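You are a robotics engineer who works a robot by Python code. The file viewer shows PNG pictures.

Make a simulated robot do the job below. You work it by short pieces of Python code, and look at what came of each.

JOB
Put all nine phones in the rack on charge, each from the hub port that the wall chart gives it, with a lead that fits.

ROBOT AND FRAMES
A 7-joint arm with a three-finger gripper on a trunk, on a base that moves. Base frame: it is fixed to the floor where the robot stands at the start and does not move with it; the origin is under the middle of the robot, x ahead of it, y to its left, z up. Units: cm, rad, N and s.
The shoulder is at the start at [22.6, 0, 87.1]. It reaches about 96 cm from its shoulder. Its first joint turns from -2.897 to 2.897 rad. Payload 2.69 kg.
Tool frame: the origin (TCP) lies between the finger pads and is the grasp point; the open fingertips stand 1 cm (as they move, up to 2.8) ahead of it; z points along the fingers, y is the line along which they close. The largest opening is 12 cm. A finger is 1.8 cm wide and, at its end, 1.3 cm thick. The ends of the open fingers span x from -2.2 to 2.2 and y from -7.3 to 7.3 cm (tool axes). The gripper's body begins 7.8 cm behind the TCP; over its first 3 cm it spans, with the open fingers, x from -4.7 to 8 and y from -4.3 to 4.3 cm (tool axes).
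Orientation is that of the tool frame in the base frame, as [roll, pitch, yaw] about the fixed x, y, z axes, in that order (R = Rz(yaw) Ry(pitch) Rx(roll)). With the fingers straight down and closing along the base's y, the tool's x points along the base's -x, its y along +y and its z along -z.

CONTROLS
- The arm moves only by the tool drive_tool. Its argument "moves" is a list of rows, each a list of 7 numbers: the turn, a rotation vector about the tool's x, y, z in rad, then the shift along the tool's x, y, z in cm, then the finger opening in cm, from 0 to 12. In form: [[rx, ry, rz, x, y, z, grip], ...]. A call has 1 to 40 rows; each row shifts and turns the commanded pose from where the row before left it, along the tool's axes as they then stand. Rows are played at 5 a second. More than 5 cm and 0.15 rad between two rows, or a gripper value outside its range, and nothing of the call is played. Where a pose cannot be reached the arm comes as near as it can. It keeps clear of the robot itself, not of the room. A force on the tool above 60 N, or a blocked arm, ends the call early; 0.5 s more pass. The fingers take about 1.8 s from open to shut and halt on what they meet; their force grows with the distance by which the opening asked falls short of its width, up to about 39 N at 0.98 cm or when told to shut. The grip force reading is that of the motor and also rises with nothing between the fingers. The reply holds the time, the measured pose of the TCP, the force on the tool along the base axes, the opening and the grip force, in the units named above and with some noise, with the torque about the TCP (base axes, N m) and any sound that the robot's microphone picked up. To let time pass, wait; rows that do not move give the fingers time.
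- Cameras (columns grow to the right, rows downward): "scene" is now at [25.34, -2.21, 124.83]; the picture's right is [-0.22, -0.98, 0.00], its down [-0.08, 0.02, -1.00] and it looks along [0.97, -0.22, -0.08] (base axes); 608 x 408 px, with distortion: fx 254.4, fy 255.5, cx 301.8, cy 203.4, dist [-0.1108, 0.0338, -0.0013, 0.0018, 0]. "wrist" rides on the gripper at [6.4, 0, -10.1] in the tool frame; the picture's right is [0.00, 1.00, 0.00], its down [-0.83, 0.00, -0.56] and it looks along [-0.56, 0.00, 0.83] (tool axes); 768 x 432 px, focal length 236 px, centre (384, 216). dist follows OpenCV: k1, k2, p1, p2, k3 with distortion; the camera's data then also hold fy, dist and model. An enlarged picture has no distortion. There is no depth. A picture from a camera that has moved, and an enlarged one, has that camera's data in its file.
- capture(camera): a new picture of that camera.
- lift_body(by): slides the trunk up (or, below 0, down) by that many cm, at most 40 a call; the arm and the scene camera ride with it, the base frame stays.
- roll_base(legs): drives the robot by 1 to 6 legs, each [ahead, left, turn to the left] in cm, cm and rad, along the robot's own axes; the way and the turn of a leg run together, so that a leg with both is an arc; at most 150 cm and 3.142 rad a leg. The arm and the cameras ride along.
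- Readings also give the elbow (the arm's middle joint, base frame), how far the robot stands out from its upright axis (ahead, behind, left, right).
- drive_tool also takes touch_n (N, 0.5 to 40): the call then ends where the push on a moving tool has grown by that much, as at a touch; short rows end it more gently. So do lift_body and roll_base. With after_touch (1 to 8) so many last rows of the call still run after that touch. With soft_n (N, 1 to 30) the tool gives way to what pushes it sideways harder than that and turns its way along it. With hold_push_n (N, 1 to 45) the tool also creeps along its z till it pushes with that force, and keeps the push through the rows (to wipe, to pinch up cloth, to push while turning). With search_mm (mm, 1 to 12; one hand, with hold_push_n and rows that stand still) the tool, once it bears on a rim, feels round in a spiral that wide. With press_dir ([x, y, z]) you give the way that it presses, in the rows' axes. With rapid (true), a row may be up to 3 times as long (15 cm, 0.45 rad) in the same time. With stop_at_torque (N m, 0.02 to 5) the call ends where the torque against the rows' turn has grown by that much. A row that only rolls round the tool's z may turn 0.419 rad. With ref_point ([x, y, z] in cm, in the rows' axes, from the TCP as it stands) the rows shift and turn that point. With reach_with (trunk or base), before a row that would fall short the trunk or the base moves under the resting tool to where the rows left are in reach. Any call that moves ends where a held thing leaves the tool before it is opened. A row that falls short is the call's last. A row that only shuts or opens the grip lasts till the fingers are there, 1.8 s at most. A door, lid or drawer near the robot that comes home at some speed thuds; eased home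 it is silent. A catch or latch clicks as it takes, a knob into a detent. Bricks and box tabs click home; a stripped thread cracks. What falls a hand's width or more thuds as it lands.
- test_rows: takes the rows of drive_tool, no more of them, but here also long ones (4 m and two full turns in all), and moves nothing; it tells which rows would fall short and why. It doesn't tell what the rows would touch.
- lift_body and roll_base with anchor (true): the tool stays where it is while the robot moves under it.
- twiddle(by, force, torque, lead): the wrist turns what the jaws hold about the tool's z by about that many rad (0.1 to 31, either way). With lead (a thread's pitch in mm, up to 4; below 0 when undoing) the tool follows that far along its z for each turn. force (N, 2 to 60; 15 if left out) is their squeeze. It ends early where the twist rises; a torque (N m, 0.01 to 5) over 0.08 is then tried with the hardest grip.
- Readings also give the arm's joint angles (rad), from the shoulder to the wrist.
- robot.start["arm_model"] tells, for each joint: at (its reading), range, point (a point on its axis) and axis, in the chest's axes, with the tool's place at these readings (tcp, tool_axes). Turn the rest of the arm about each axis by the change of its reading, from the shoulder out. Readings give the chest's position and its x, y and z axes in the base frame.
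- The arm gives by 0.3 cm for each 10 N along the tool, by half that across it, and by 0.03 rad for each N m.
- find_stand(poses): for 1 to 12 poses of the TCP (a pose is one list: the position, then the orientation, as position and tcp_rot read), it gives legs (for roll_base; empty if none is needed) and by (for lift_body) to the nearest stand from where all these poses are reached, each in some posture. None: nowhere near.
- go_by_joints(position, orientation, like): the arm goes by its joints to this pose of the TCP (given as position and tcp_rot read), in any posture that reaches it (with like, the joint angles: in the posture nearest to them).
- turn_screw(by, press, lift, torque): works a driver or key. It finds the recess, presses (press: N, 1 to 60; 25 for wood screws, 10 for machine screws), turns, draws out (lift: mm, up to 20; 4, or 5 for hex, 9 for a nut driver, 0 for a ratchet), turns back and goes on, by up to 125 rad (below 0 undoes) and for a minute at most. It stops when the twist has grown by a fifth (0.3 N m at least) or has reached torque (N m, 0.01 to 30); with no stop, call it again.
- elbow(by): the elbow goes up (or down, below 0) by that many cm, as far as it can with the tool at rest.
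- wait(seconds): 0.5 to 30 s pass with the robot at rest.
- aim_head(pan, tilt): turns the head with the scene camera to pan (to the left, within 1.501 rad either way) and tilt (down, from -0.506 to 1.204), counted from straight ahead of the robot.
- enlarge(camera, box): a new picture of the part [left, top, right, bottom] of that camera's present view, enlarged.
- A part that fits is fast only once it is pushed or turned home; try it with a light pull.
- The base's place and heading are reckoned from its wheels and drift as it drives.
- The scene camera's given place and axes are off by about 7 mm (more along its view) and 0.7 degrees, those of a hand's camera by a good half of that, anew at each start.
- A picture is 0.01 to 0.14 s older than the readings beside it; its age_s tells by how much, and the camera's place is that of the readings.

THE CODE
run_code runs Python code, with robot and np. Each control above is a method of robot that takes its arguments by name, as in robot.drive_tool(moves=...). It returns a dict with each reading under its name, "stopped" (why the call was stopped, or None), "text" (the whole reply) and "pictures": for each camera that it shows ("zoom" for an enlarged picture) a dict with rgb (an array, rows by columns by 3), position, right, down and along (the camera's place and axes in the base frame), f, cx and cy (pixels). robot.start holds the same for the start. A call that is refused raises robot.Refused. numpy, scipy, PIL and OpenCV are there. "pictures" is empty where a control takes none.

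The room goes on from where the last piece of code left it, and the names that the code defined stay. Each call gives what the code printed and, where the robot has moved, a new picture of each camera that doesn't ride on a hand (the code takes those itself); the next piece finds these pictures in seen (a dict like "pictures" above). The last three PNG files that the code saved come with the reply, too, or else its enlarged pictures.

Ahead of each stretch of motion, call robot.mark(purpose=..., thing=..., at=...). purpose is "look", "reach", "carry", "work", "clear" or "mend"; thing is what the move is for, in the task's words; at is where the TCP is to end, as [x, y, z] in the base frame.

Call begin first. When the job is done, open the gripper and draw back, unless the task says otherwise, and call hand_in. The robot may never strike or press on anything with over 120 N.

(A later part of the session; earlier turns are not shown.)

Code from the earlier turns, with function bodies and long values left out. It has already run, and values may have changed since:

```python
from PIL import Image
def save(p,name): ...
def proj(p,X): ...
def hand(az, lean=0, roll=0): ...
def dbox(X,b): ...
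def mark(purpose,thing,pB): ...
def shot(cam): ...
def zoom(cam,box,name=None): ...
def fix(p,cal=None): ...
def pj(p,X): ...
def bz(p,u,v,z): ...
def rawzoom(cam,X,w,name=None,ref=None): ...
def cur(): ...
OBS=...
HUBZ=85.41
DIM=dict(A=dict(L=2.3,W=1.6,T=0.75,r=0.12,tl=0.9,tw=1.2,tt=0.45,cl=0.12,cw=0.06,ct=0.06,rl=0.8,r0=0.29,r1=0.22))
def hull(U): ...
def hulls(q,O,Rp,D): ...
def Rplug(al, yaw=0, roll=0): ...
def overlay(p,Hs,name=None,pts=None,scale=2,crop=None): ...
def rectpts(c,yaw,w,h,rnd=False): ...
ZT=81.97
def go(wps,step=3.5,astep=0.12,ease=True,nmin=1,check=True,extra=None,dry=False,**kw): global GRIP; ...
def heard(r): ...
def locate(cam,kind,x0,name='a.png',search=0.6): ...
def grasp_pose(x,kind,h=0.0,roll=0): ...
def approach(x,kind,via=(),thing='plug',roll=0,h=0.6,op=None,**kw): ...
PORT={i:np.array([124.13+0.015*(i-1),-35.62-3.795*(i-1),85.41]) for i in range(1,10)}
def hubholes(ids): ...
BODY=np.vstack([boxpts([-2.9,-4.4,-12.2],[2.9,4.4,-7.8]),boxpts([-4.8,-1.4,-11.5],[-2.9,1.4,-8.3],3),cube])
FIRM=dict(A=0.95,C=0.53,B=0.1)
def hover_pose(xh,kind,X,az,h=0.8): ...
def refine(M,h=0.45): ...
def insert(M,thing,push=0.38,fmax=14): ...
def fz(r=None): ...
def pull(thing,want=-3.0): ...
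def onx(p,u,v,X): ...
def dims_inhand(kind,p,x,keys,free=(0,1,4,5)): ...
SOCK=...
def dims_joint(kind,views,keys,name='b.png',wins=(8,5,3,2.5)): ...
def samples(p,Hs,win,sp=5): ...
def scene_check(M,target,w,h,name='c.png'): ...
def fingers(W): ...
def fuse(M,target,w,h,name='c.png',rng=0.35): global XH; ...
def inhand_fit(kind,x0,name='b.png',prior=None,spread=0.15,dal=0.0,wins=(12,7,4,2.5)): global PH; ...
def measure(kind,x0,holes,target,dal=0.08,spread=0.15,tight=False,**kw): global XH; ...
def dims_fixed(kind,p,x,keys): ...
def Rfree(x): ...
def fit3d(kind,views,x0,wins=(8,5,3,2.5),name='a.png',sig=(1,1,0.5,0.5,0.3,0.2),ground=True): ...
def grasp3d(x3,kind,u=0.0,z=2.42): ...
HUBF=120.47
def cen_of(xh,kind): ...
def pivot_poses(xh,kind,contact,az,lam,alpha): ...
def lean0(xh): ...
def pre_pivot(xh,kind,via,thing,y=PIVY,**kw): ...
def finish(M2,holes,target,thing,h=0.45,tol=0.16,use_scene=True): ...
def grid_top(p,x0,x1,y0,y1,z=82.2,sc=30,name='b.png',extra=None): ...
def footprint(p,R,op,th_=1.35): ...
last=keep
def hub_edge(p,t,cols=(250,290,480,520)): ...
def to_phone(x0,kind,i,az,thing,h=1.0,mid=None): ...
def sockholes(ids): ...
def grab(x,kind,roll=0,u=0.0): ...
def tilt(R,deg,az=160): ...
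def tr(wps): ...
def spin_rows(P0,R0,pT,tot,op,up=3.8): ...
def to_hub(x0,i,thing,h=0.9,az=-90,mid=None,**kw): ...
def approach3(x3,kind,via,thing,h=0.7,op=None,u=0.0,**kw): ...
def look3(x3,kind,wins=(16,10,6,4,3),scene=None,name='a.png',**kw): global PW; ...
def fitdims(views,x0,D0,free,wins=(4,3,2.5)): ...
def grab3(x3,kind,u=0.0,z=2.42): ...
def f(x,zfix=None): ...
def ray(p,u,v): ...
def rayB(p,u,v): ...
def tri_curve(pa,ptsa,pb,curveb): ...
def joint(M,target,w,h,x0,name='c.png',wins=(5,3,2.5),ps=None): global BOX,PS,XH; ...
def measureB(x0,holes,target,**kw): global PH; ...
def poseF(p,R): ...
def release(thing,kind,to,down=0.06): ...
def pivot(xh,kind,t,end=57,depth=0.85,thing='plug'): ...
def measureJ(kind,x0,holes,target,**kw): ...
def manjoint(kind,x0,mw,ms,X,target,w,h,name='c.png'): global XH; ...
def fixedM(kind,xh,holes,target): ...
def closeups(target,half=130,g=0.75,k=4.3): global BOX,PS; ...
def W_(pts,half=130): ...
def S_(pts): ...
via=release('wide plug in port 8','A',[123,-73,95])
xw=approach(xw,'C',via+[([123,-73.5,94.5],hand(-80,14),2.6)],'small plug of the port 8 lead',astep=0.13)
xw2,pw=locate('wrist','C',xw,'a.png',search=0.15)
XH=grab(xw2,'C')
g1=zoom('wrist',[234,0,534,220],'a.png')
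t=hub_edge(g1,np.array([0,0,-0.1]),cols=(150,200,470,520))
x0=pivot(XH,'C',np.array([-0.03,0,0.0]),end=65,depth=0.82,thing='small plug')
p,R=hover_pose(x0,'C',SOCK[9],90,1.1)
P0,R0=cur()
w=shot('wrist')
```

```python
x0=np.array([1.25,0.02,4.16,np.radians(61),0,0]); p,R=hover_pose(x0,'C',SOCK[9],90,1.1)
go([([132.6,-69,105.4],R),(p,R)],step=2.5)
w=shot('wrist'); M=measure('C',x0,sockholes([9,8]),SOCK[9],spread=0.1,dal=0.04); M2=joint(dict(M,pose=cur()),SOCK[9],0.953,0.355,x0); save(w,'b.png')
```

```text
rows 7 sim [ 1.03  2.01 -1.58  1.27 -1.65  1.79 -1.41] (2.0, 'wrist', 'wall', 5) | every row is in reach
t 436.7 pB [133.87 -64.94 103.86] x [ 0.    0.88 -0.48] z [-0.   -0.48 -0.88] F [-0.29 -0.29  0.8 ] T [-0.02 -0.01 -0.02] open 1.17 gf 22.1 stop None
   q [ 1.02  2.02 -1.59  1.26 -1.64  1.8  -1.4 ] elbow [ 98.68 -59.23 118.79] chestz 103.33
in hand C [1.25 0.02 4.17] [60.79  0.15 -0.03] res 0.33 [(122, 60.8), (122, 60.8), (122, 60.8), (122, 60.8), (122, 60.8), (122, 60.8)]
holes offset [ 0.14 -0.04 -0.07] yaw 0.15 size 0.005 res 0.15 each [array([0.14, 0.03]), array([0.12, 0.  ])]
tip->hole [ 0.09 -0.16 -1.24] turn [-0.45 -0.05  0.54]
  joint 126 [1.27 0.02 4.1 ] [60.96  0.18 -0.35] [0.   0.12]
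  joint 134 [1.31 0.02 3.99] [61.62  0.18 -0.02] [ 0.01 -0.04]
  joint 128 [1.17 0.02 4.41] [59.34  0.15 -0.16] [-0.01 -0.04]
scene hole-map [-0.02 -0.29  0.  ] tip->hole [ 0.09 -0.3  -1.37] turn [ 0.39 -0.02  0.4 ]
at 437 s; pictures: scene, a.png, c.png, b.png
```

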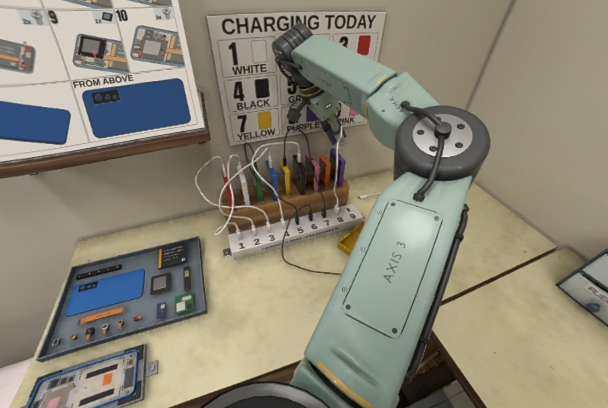

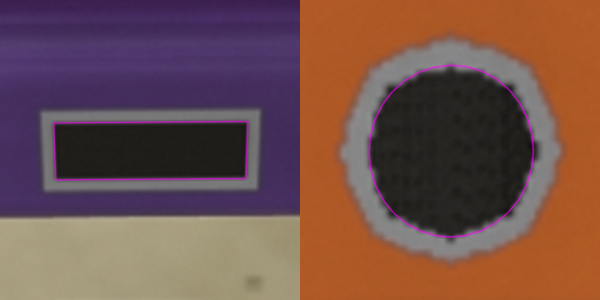

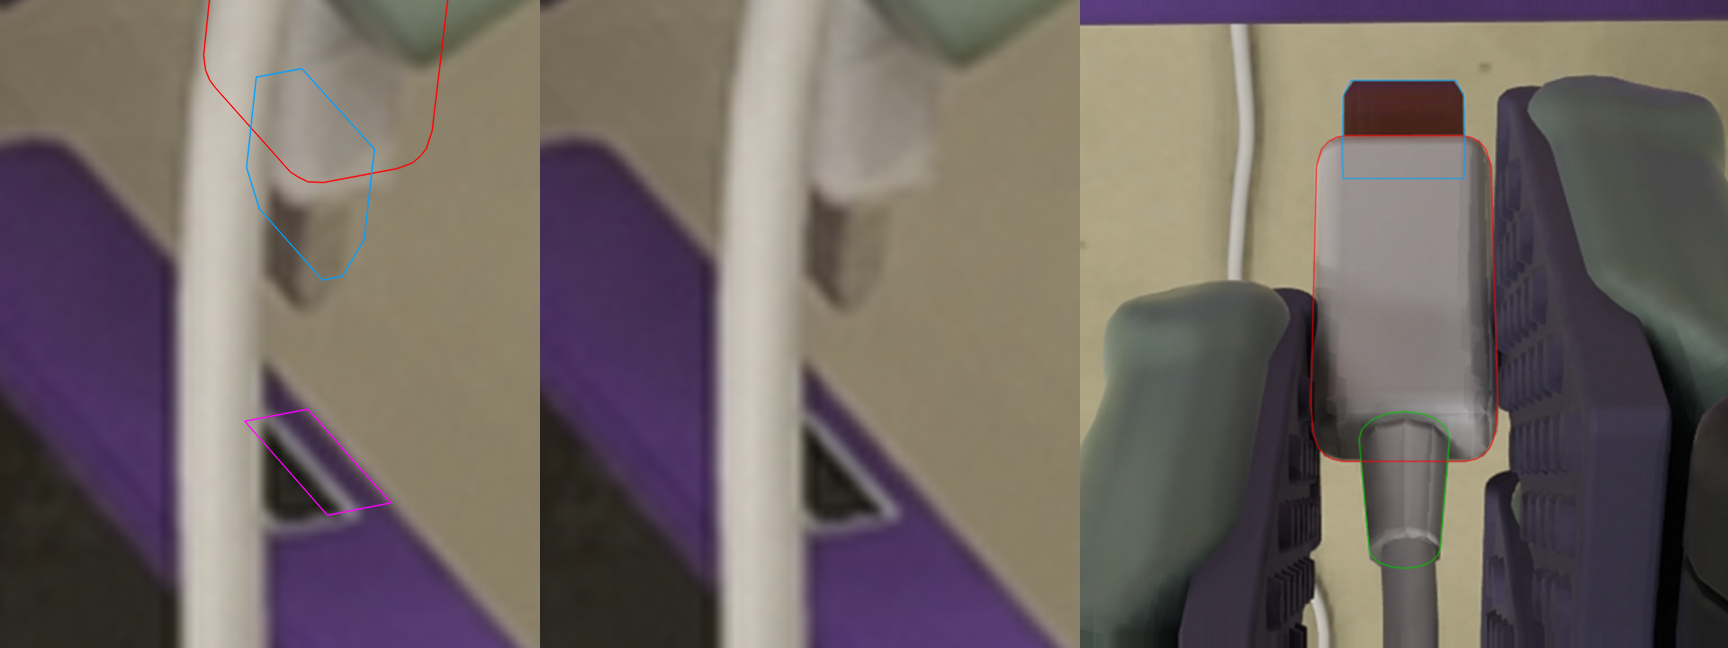

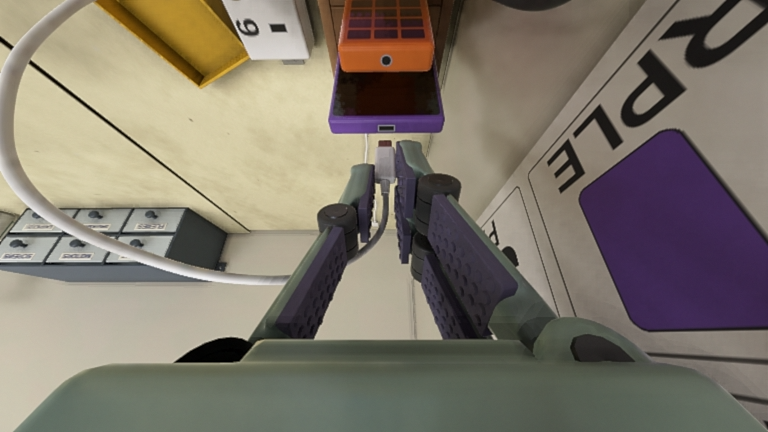

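```python
XH=np.array([1.25,0.02,4.17,np.radians(60.8),0.002,0]); mark('work','press the small plug into the purple phone',cur()[0]+M['X']-M['tip']-[0,0,0.7])
refine(M,0.42); M3=measure('C',XH,sockholes([9,8]),SOCK[9],tight=True)
def scene_check(M,target,w,h,doff=(0,0,0),name='c.png'):
    kind=M['kind']; acc=[rawzoom('scene',np.array(target)+[0,0,0.5],100) for i in range(3)]; p=dict(acc[0]); p['rgb']=np.mean([a['rgb'] for a in acc if a['cx']==p['cx'] and a['cy']==p['cy']],0).astype(np.uint8); q=fix(p); P0,R0=cur(); Xs=np.array(target)+doff; off=Xs-M['X']
    Hs=hulls(q,P0+off+R0@XH[:3],R0@Rplug(*XH[3:]),DIM[kind]); Hs['p']=hull(proj(q,rectpts(Xs,0.004,w,h,kind=='B'))); u=proj(q,np.array(target)+[0,0,0.6]); box=(int(u[0]-30),int(u[1]-36),int(u[0]+30),int(u[1]+28))
    Image.fromarray(np.hstack([overlay(p,Hs,scale=11,crop=box),overlay(p,{},scale=11,crop=box)])).save(name)
scene_check(M3,SOCK[9],0.953,0.355,(-0.02,-0.01,0))
```

```text
t 437.6 pB [133.74 -65.15 102.96] x [-0.    0.87 -0.49] z [ 0.   -0.49 -0.87] F [-0.5  -0.05 -0.5 ] T [ 0.02  0.02 -0.05] open 1.17 gf 22.5 stop None
   q [ 1.03  2.01 -1.59  1.28 -1.65  1.78 -1.39] elbow [ 98.22 -59.33 118.59] chestz 103.33
in hand C [1.25 0.02 4.18] [60.48  0.15 -0.06] res 0.35 [(115, 60.5)]
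holes offset [-0.05 -0.16 -0.14] yaw 0.0 size 0.005 res 0.16 each [array([-0.06,  0.  ]), array([-0.07, -0.07])]
tip->hole [-0.01 -0.01 -0.42] turn [-0.06  0.25 -0.04]
at 438 s; pictures: scene, b.png, a.png, c.png
```

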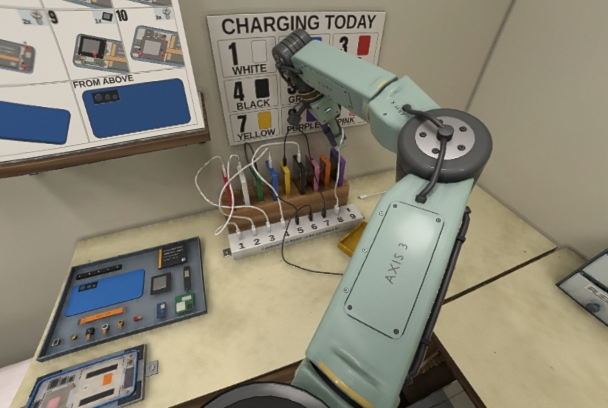

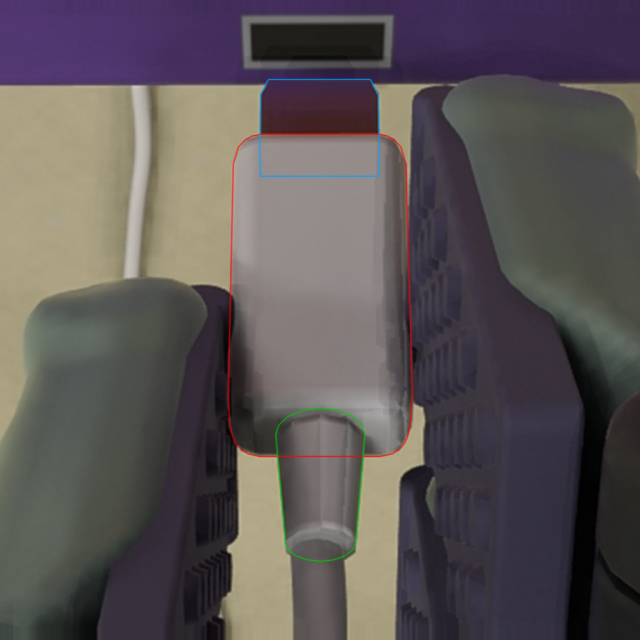

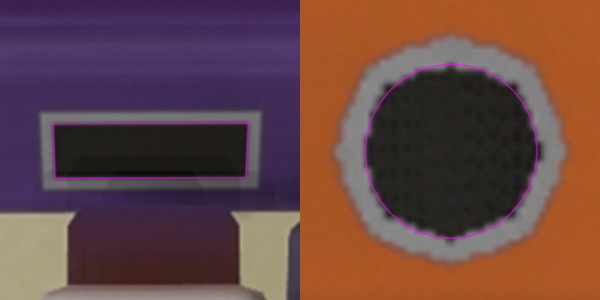

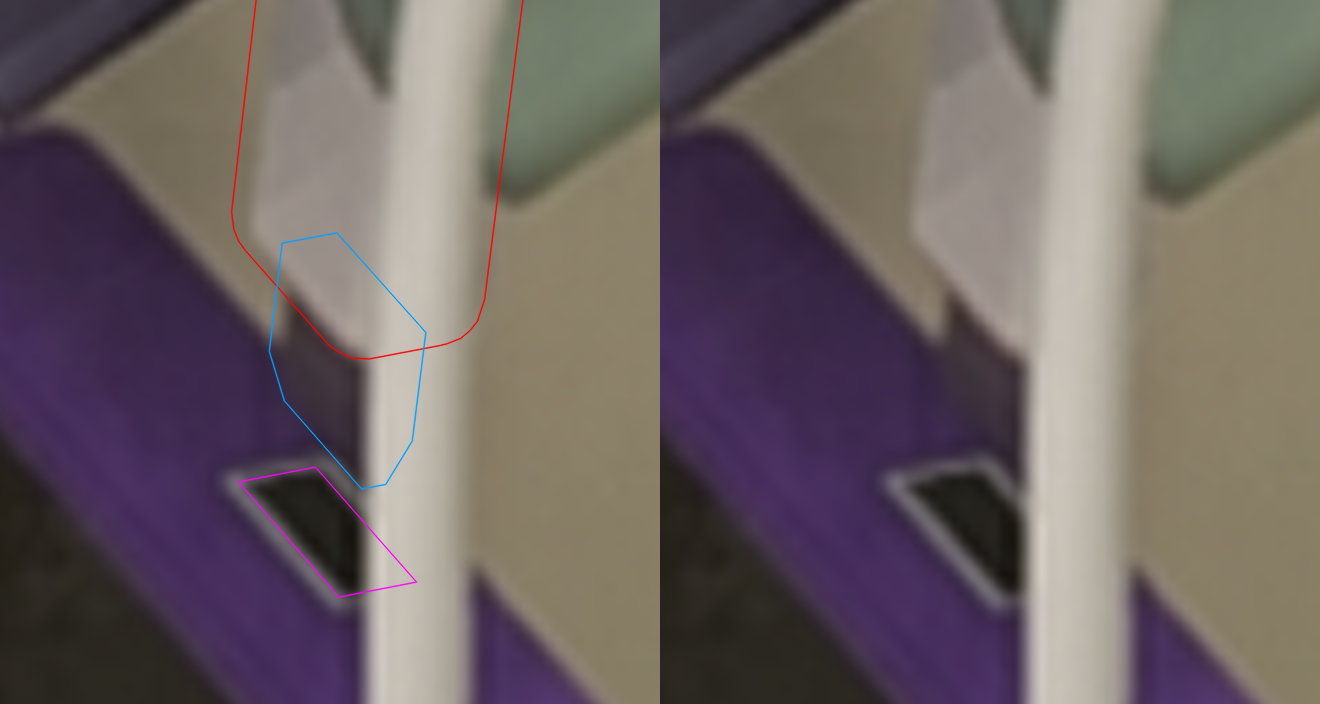

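```python
M3['tip']=M3['tip']+np.array([0,-0.04,-0.02])
r=insert(M3,'small plug into the purple phone',push=0.42,fmax=12)
if heard(r) and fz()[2]>3: pull('small plug',-5.5); print(last['mean force'])
zoom('wrist',[320,105,448,177],'a.png'); p2=zoom('scene',[240,80,480,290],'c.png')
```

```text
t 439.7 pB [133.77 -65.11 101.96] x [-0.    0.87 -0.49] z [ 0.01 -0.49 -0.87] F [-0.63 -0.09  8.  ] T [-0.03  0.03  0.01] open 1.17 gf 22.9 stop None
   q [ 1.04  2.   -1.61  1.3  -1.66  1.76 -1.38] elbow [ 98.11 -59.75 118.22] chestz 103.37
   ['heard: snap']
   ['heard: snap']
t 440.6 pB [133.85 -65.13 101.87] x [-0.    0.87 -0.49] z [ 0.   -0.49 -0.87] F [-0.29 -0.29 -0.4 ] T [-0.    0.06  0.03] open 1.17 gf 22.4 stop None
   q [ 1.04  2.   -1.6   1.3  -1.66  1.77 -1.38] elbow [ 98.22 -59.43 118.32] chestz 103.35
[-0.51, -0.11, 0.35]
at 441 s; pictures: scene, a.png, c.png
```

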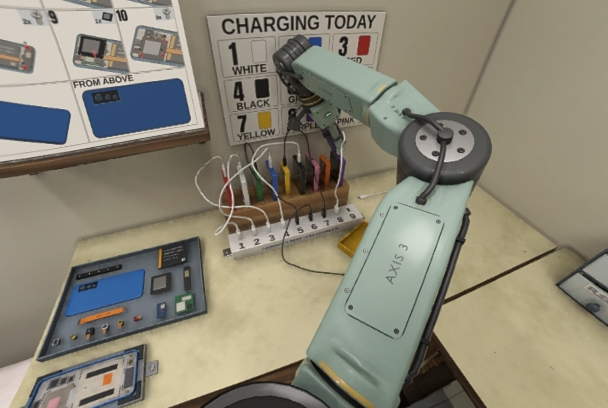

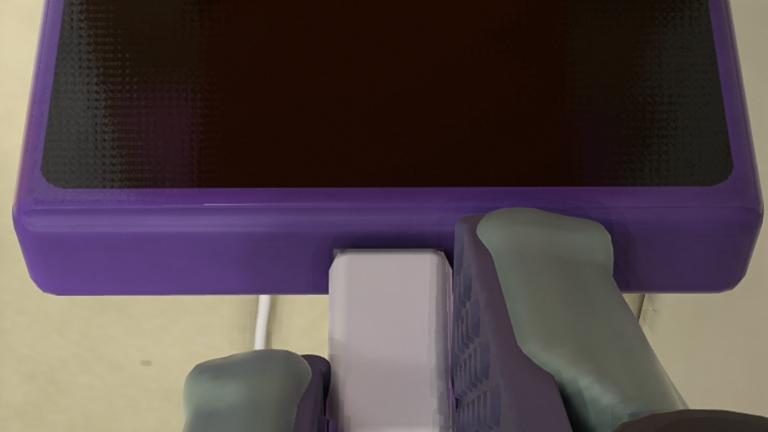

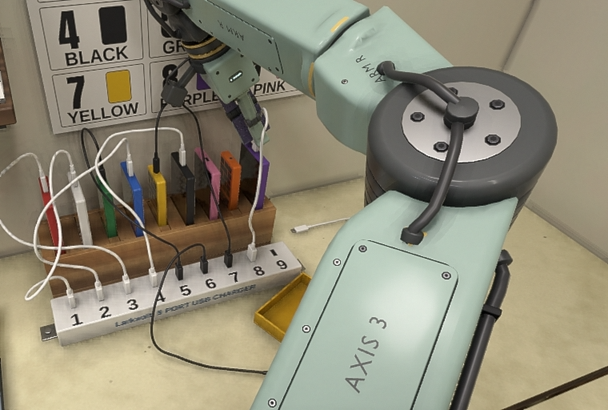

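```python
pull('small plug',-4.3); print(last['mean force']); zoom('wrist',[320,105,448,177],'a.png')
xw=np.array([130.8,-73.9,np.radians(89.5)]); pg,Rg=grasp_pose(xw,'C',0.6); P0,R0=cur()
mid=[([133.3,-64,111.5],hand(90,29),2.6),([131,-73,112],hand(90,29)),([130,-80,104],hand(90,21)),([130.3,-79.5,94],hand(90,7)),(pg+[0,-0.9,3.2],Rg)]
ps=go([(P0-R0[:,2]*3.5+[0,0,0.5],R0)]+mid+[(pg,Rg)],dry=True)
for p_,R_,g_ in ps[8:]:
    B=p_+BODY@R_.T; print(p_.round(1),'cam Ymax',B[:,1].max().round(1),'z',B[B[:,1].argmax(),2].round(1),'to phones',dbox(B,OBS['phones']).min().round(1))
```

```text
t 441.5 pB [133.75 -65.15 102.06] x [-0.    0.87 -0.49] z [ 0.   -0.49 -0.87] F [-0.17 -0.48 -1.9 ] T [ 0.03 -0.03  0.01] open 1.17 gf 22.8 stop None
   q [ 1.04  2.   -1.6   1.3  -1.66  1.77 -1.38] elbow [ 98.22 -59.43 118.32] chestz 103.27
[0.29, 0.07, -1.99]
rows 17 sim [ 1.15  1.66 -1.56  0.91 -1.51  1.63 -1.8 ] (0.8, 'body', 'phones', 16) | every row is in reach
[130.1 -79.  107.1] cam Ymax -66.5 z 114.0 to phones 14.9
[130.  -80.  104.1] cam Ymax -67.8 z 111.5 to phones 12.6
[130.  -79.9 100.8] cam Ymax -68.4 z 109.2 to phones 10.4
[130.1 -79.8  97.6] cam Ymax -68.9 z 106.9 to phones 8.3
[130.3 -79.5  94.4] cam Ymax -69.4 z 104.5 to phones 6.4
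[130.6 -78.5  91.4] cam Ymax -69.1 z 102.1 to phones 4.6
[130.8 -77.1  88.5] cam Ymax -68.3 z 99.8 to phones 2.6
[130.8 -76.5  86.4] cam Ymax -67.7 z 97.7 to phones 1.0
[130.8 -76.2  85.4] cam Ymax -67.5 z 96.7 to phones 0.8
at 442 s; pictures: scene, a.png
```

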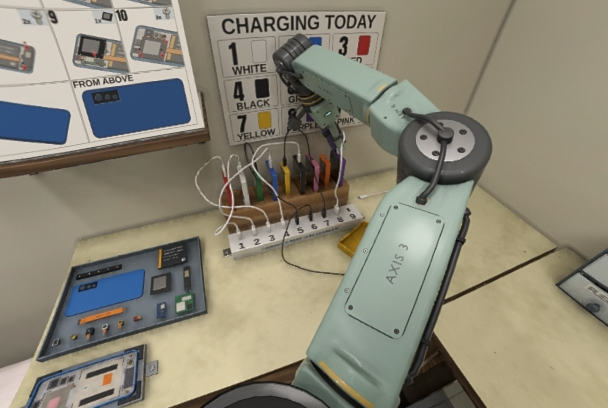

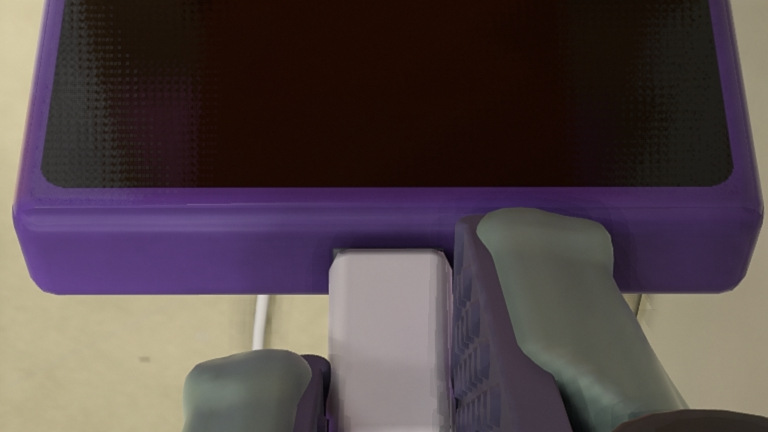

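```python
via=release('small plug in the purple phone','C',[133.3,-64,111.5],down=0.11)
mid=[([133.3,-64,112],hand(90,29),2.6),([131,-74,112.5],hand(90,29)),([129.8,-81.5,104],hand(90,21)),([130.2,-80.5,94],hand(90,7))]
pg,Rg=grasp_pose(xw,'C',0.6); mark('reach','small plug of the last white lead',pg-[0,0,0.6])
go(via+mid+[(pg+[0,-1.1,3.2],Rg),(pg+[0,-0.1,0],Rg)])
xw2,pw=locate('wrist','C',xw,'a.png'); p2=zoom('scene',[240,80,480,290],'c.png')
```

```text
t 442.4 pB [133.76 -65.15 102.08] x [-0.    0.87 -0.49] z [ 0.   -0.49 -0.87] F [ 0.36 -0.56  0.2 ] T [-0.02  0.01  0.02] open 2.51 gf 0.0 stop None
   q [ 1.04  2.   -1.6   1.29 -1.66  1.77 -1.38] elbow [ 98.22 -59.43 118.32] chestz 103.27
rows 18 sim [ 1.14  1.66 -1.56  0.91 -1.51  1.64 -1.81] (0.9, 'body', 'phones', 17) | every row is in reach
t 446.4 pB [130.73 -76.25  85.58] x [ 0.01  1.   -0.  ] z [ 0. -0. -1.] F [ 0.33 -1.01 -0.2 ] T [ 0.04 -0.03 -0.02] open 2.51 gf 0.0 stop None
   q [ 1.15  1.66 -1.55  0.92 -1.52  1.64 -1.79] elbow [ 96.62 -64.68 106.27] chestz 103.26
wrist C [130.85 -73.86] 90.3 res 0.27 scores [174, 174, 138, 133, 122, 120, 66]
at 446 s; pictures: scene, a.png, c.png
```

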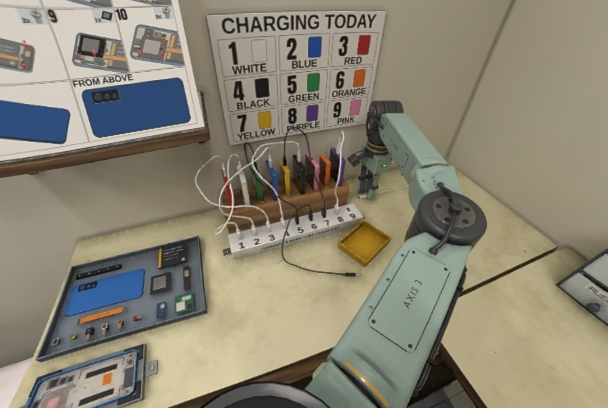

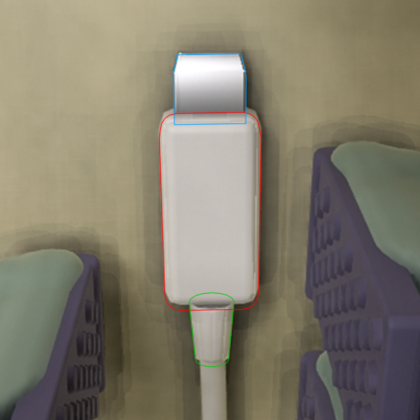

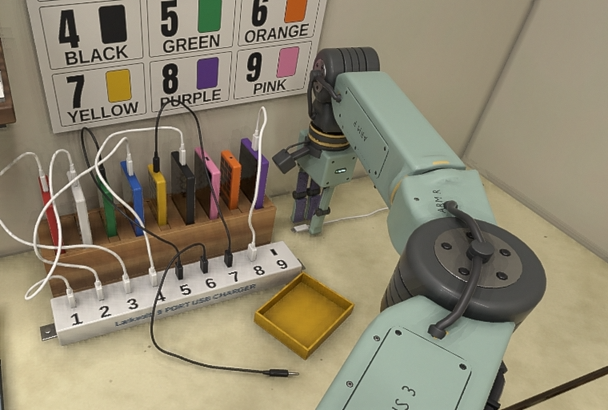

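```python
XH=grab(xw2,'C'); assert 1.1<last['opening']<1.3
pd=np.array([101.0,-52.5,85.0]); mark('carry','last white lead, to bring its wide plug within reach',pd)
wp=[([129,-77.8,88.5],hand(100)),([120,-79.5,89],hand(135)),([107.5,-74,88],hand(135)),([101.8,-62,86.6],hand(105)),(pd,hand(98))]
go(wp,dry=True); go(wp)
p2=zoom('scene',[280,150,500,330],'a.png')
```

```text
grab corr [0.04 0.13 0.  ] 0.76 [ 0.    0.   -0.79]
t 449.2 pB [131.02 -76.25  84.95] x [-0.  1. -0.] z [ 0. -0. -1.] F [-0.69 -0.18  0.3 ] T [0.   0.02 0.01] open 1.2 gf 8.5 stop None
   q [ 1.14  1.65 -1.55  0.91 -1.52  1.63 -1.8 ] elbow [ 96.59 -64.23 105.9 ] chestz 103.26
in hand C [2.38 0.01 2.54] [ 0.02 -0.19 -0.28] res 0.26 [(126, 0.0), (125, 0.0), (94, -0.0)]
rows 20 sim [ 1.97  1.7  -1.42  2.49 -1.38  1.56 -1.2 ] (1.3, 'body', 'phones', 0) | every row is in reach
rows 20 sim [ 1.97  1.7  -1.42  2.49 -1.38  1.56 -1.2 ] (1.3, 'body', 'phones', 0) | every row is in reach
t 453.6 pB [100.94 -52.31  85.  ] x [-0.14  0.99 -0.  ] z [ 0. -0. -1.] F [ 0.37  0.83 -0.5 ] T [-0.01  0.04  0.01] open 1.2 gf 8.7 stop None
   q [ 1.97  1.69 -1.43  2.49 -1.39  1.56 -1.18] elbow [ 67.99 -67.39 108.27] chestz 103.45
at 454 s; pictures: scene, b.png, a.png
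```

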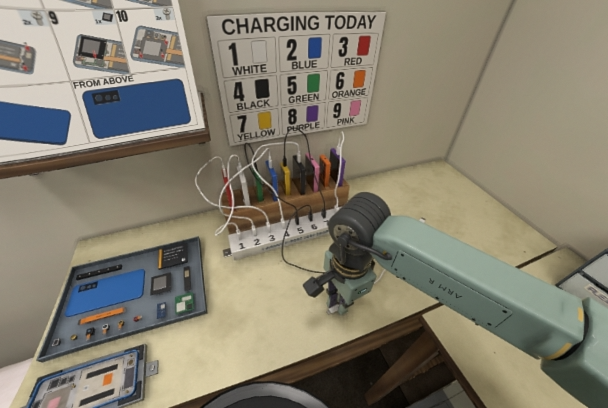

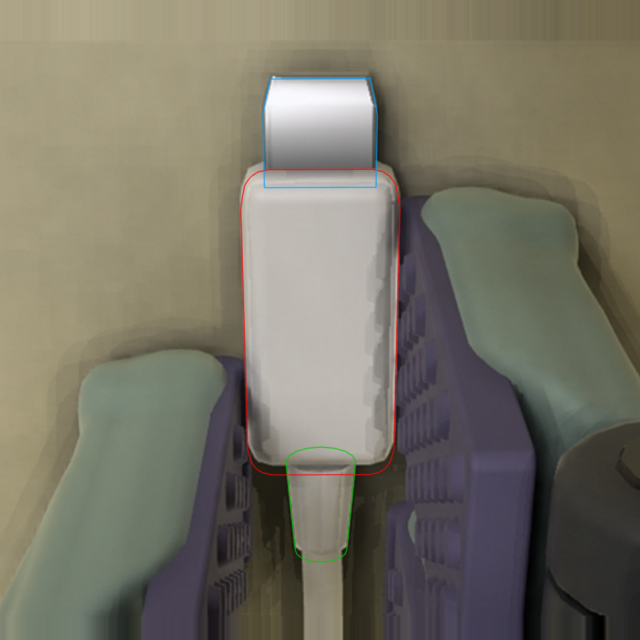

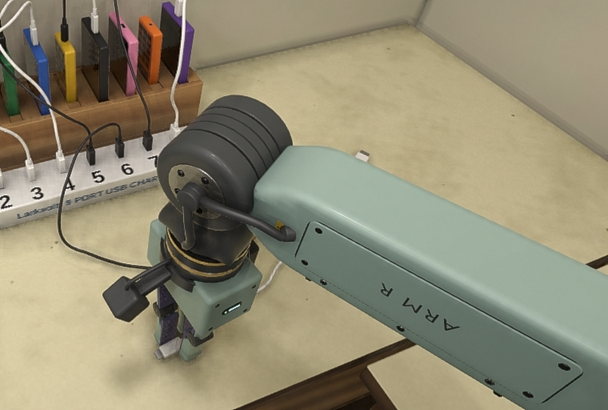

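```python
X=bz(p2,362,158,ZT+0.4); print(X); p=rawzoom('scene',X,100,'b.png'); w=shot('wrist'); save(w,'a.png'); print(pj(w,X))
pw=rawzoom('wrist',X,128,'c.png',ref=w)
```

```text
[115.5  -86.09  82.37]
[453.11 407.69]
at 454 s; pictures: b.png, a.png, c.png
```

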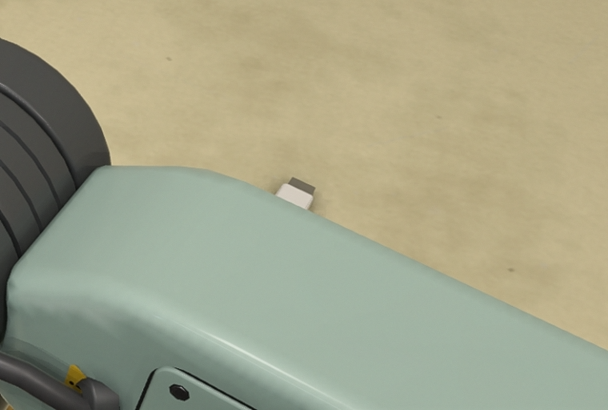

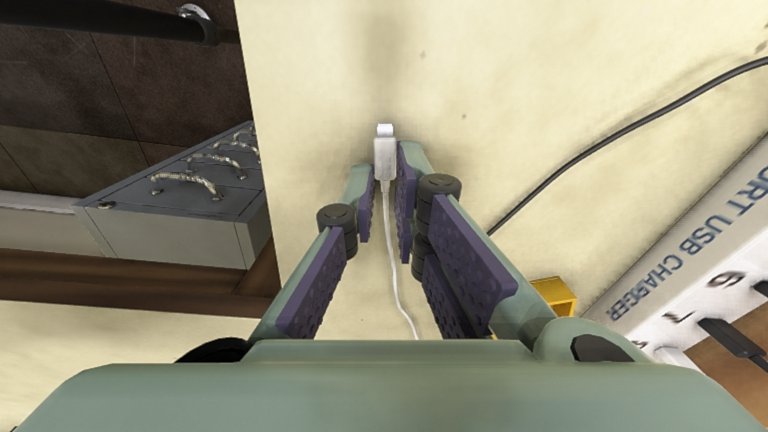

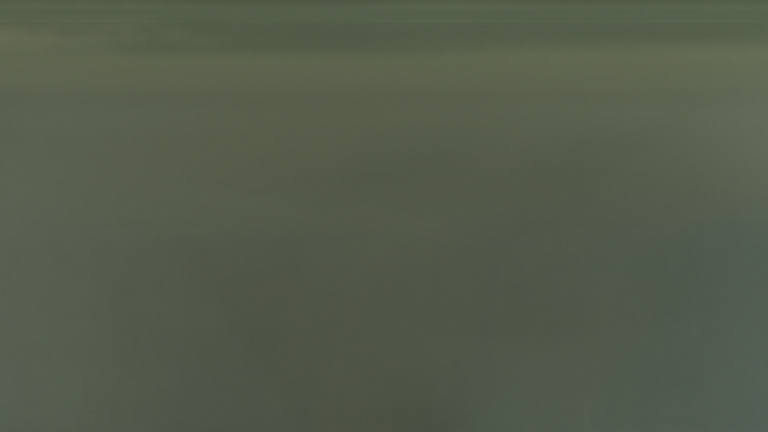

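```python
a=bz(p,292,177,ZT+0.6); b=bz(p,315,187,ZT+0.6); e=b-a; azA=np.arctan2(e[1],e[0])+np.pi/2; m=(a+b)/2; xw=np.r_[m[:2]-0.9*np.array([np.cos(azA),np.sin(azA)]),azA]; print(a,b,xw,np.degrees(azA))
assert -80<np.degrees(azA)<-25
via=release('small plug of the last white lead','C',[101,-55,91]); pg,Rg=grasp_pose(xw,'A',0.6); mark('reach','wide plug of the last white lead',pg-[0,0,0.6])
go(via+[([105,-66,92],hand(35),3.0),([112,-81,91.5],hand(np.degrees(azA)+12)),(pg+[0,0,3.2],Rg)],astep=0.14)
xw2,pw=locate('wrist','A',xw,'a.png',search=0.7); p2=zoom('scene',[280,150,500,330],'b.png')
```

```text
[116.69 -86.8   82.57] [115.73 -87.42  82.57] [115.72 -86.36  -1.  ] -57.05271358129115
t 454.8 pB [100.99 -52.28  84.86] x [-0.14  0.99  0.  ] z [-0.  0. -1.] F [0.46 0.19 1.4 ] T [ 0.02 -0.01 -0.01] open 2.46 gf 0.0 stop None
   q [ 1.97  1.69 -1.44  2.49 -1.39  1.56 -1.19] elbow [ 68.01 -66.94 108.58] chestz 103.45
rows 23 sim [ 1.56  1.87 -1.76  1.22 -1.23  1.51  0.61] (12.3, 'body', 'bench', 0) | every row is in reach
t 459.9 pB [114.46 -84.51  88.66] x [ 0.55 -0.84  0.  ] z [ 0. -0. -1.] F [0.69 0.18 0.1 ] T [ 0.04 -0.01 -0.01] open 3.03 gf 0.0 stop None
   q [ 1.57  1.84 -1.71  1.22 -1.28  1.54  0.61] elbow [ 82.28 -67.93 112.12] chestz 103.18
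wrist A [115.95 -86.44] -59.5 res 0.42 scores [227, 227, 227, 150, 125, 77, 60]
at 460 s; pictures: scene, a.png, b.png
```

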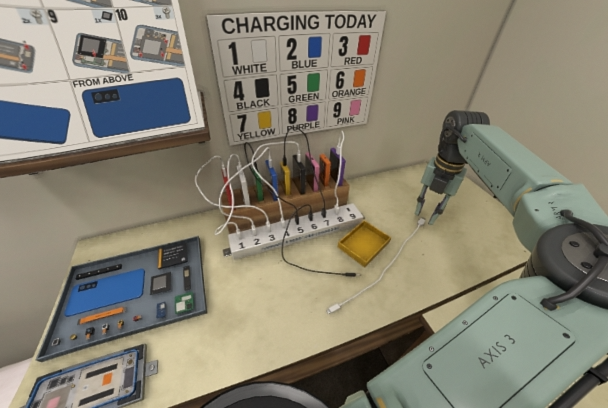

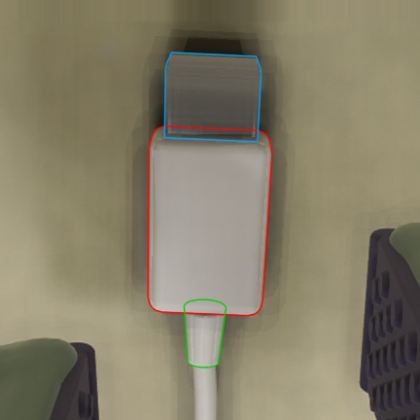

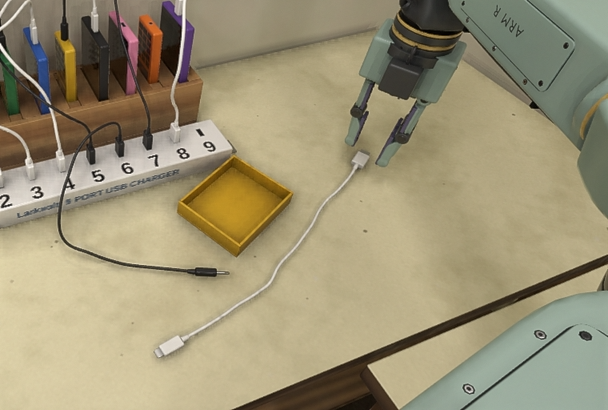

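```python
pg,Rg=grasp_pose(xw2,'A',0.6); go([(pg,Rg)],step=1.6)
xw3,pw=locate('wrist','A',xw2,'a.png',search=0.15); XH=grab(xw3,'A'); assert 1.5<last['opening']<1.7 and 2.1<XH[0]<2.6 and XH[2]<2.75
XH[3:]=0; XH[1]=0
def pre_pivot2(xh,kind,via,thing,y,depth=0.85,gap=0.65,**kw):
    p,R=pivot_poses(xh,kind,[HUBF,y,HUBZ-depth],0,[lean0(xh)],[np.degrees(xh[3])])[0]; p=p-[gap,0,0]; mark('carry',thing,p)
    return go(list(via)+[(p+[-0.9,0,2.2],R),(p,R)],**kw)
pre_pivot2(XH,'A',[([114.3,-82,89.5],hand(-52)),([112.5,-73,92],hand(-24,5)),([114.2,-66.3,91.3],hand(-3,12))],'wide plug to port 9',-65.3,depth=0.55,gap=0.75)
g1=zoom('wrist',[234,0,534,220],'a.png'); p2=zoom('scene',[260,110,460,310],'c.png')
for i in (9,): print(i,pj(g1,PORT[i]-[0.66,0,0]),pj(g1,PORT[i]-[0.66,0.283,0]),pj(g1,PORT[i]-[0.66,-0.283,0]))
t=hub_edge(g1,np.array([0,0,-0.05]),cols=(100,150,250,290)); print(t)
```

```text
rows 5 sim [ 1.56  1.8  -1.74  1.23 -1.3   1.49  0.67] (11.2, 'body', 'bench', 4) | every row is in reach
t 461.2 pB [114.74 -84.45  85.35] x [ 0.51 -0.86 -0.  ] z [-0.  0. -1.] F [-0.32 -1.32 -0.4 ] T [-0.02  0.04  0.01] open 3.03 gf 0.1 stop None
   q [ 1.56  1.8  -1.74  1.23 -1.3   1.49  0.67] elbow [ 82.35 -68.14 110.34] chestz 103.18
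wrist A [115.99 -86.58] -59.5 res 0.65 scores [179, 179, 179, 179, 179, 179, 179]
grab corr [ 0.09  0.   -0.  ] 0.53 [-0.  0.  0.]
t 464.1 pB [114.71 -84.44  84.95] x [ 0.51 -0.86 -0.  ] z [-0.  0. -1.] F [-0.57  0.8  -0.4 ] T [-0.01  0.02  0.02] open 1.63 gf 10.1 stop None
   q [ 1.56  1.79 -1.74  1.23 -1.3   1.49  0.67] elbow [ 82.55 -68.54 110.39] chestz 103.18
in hand A [2.36 0.02 2.59] [-0.02  0.13  0.02] res 0.2 [(165, -0.0), (165, -0.0), (122, -0.0)]
rows 13 sim [ 1.43  1.87 -1.66  1.61 -1.24  1.71  0.14] (1.7, 'body', 'phones', 12) | every row is in reach
t 467.1 pB [117.22 -65.31  87.81] x [ 0.97  0.   -0.24] z [-0.24  0.   -0.97] F [-0.29 -0.29 -0.2 ] T [ 0.03  0.01 -0.02] open 1.63 gf 10.0 stop None
   q [ 1.43  1.86 -1.67  1.6  -1.24  1.71  0.13] elbow [ 87.   -67.01 113.39] chestz 103.18
9 [425.8  47.7] [441.75  47.75] [409.85  47.64]
edge X [120.44 120.44 120.45 120.47] expected 120.47
[ 0.03  0.   -0.05]
at 467 s; pictures: scene, b.png, a.png, c.png
```

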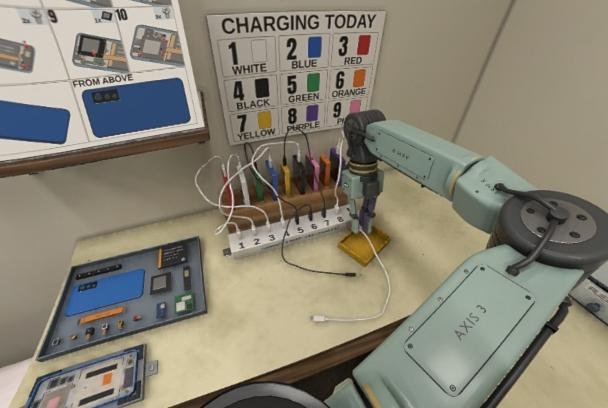

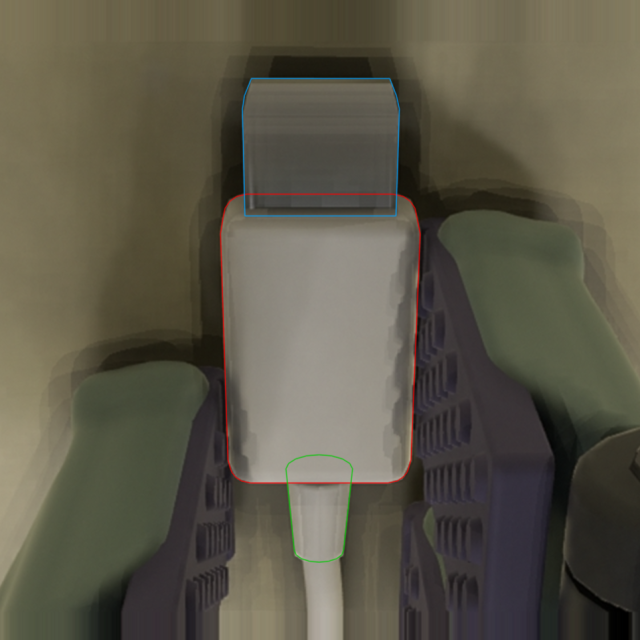

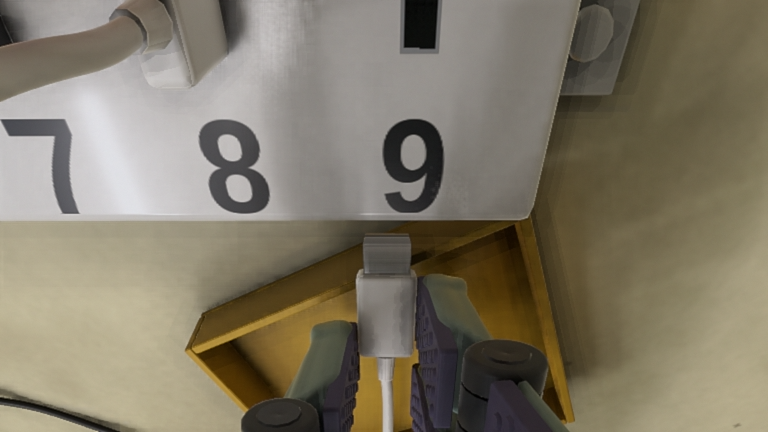

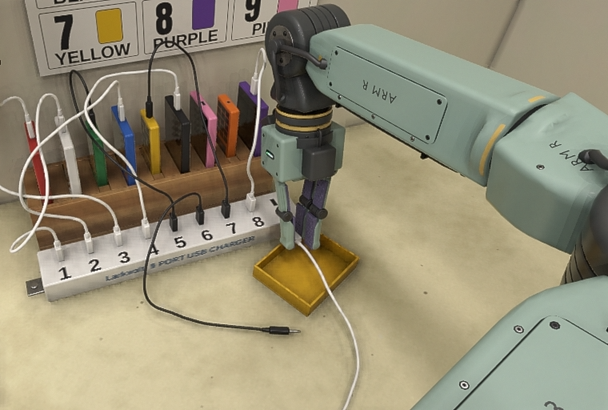

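```python
x0=pivot(XH,'A',np.array([0.03,0,0.0]),end=60,depth=0.7,thing='wide plug')
to_hub(x0,9,'wide plug to port 9',h=1.1,mid=[([120.8,-67.3,92.8],hand(-52,13))])
M=measure('A',x0,hubholes([9]),PORT[9]); print(x0); M2=fuse(M,PORT[9],1.325,0.565,rng=0.5)
```

```text
t 469.2 pB [118.64 -65.31  89.62] x [ 1.    0.   -0.04] z [-0.04 -0.   -1.  ] F [-4.43  0.18  1.3 ] T [ 0.01  0.16 -0.02] open 1.63 gf 10.8 stop None
   q [ 1.53  1.86 -1.58  1.7  -1.28  1.57  0.16] elbow [ 83.81 -67.08 113.73] chestz 103.18
rows 17 sim [ 1.33  1.82 -1.71  1.11 -0.78  1.69  1.35] (3.0, 'body', 'phones', 16) | every row is in reach
t 473.2 pB [124.54 -66.96  91.71] x [ 0.   -0.87 -0.5 ] z [-0.    0.5  -0.87] F [0.6  0.81 0.  ] T [-0.03  0.02  0.01] open 1.63 gf 23.1 stop None
   q [ 1.32  1.81 -1.71  1.09 -0.79  1.69  1.34] elbow [ 90.57 -66.16 111.29] chestz 103.18
in hand A [1.29 0.01 4.06] [61.36 -0.33 -0.86] res 0.48 [(120, 61.4), (119, 61.4), (119, 61.4), (119, 61.4), (118, 61.4), (118, 61.5)]
holes offset [0.14 0.22 0.02] yaw 0.1 size 0.003 res 0.1 each [array([0.15, 0.23])]
tip->hole [-0.15  0.26 -1.23] turn [-1.38  0.44 -0.71]
[1.31 0.   4.13 1.05 0.   0.  ]
depth shift -0.05 [(-0.42, 0.041), (-0.23, 0.017), (-0.06, 0.058), (0.3, 0.039)] scene hole-map [-0.01  0.01  0.  ] tip->hole [-0.15  0.3  -1.26]
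at 473 s; pictures: scene, b.png, a.png, c.png
```

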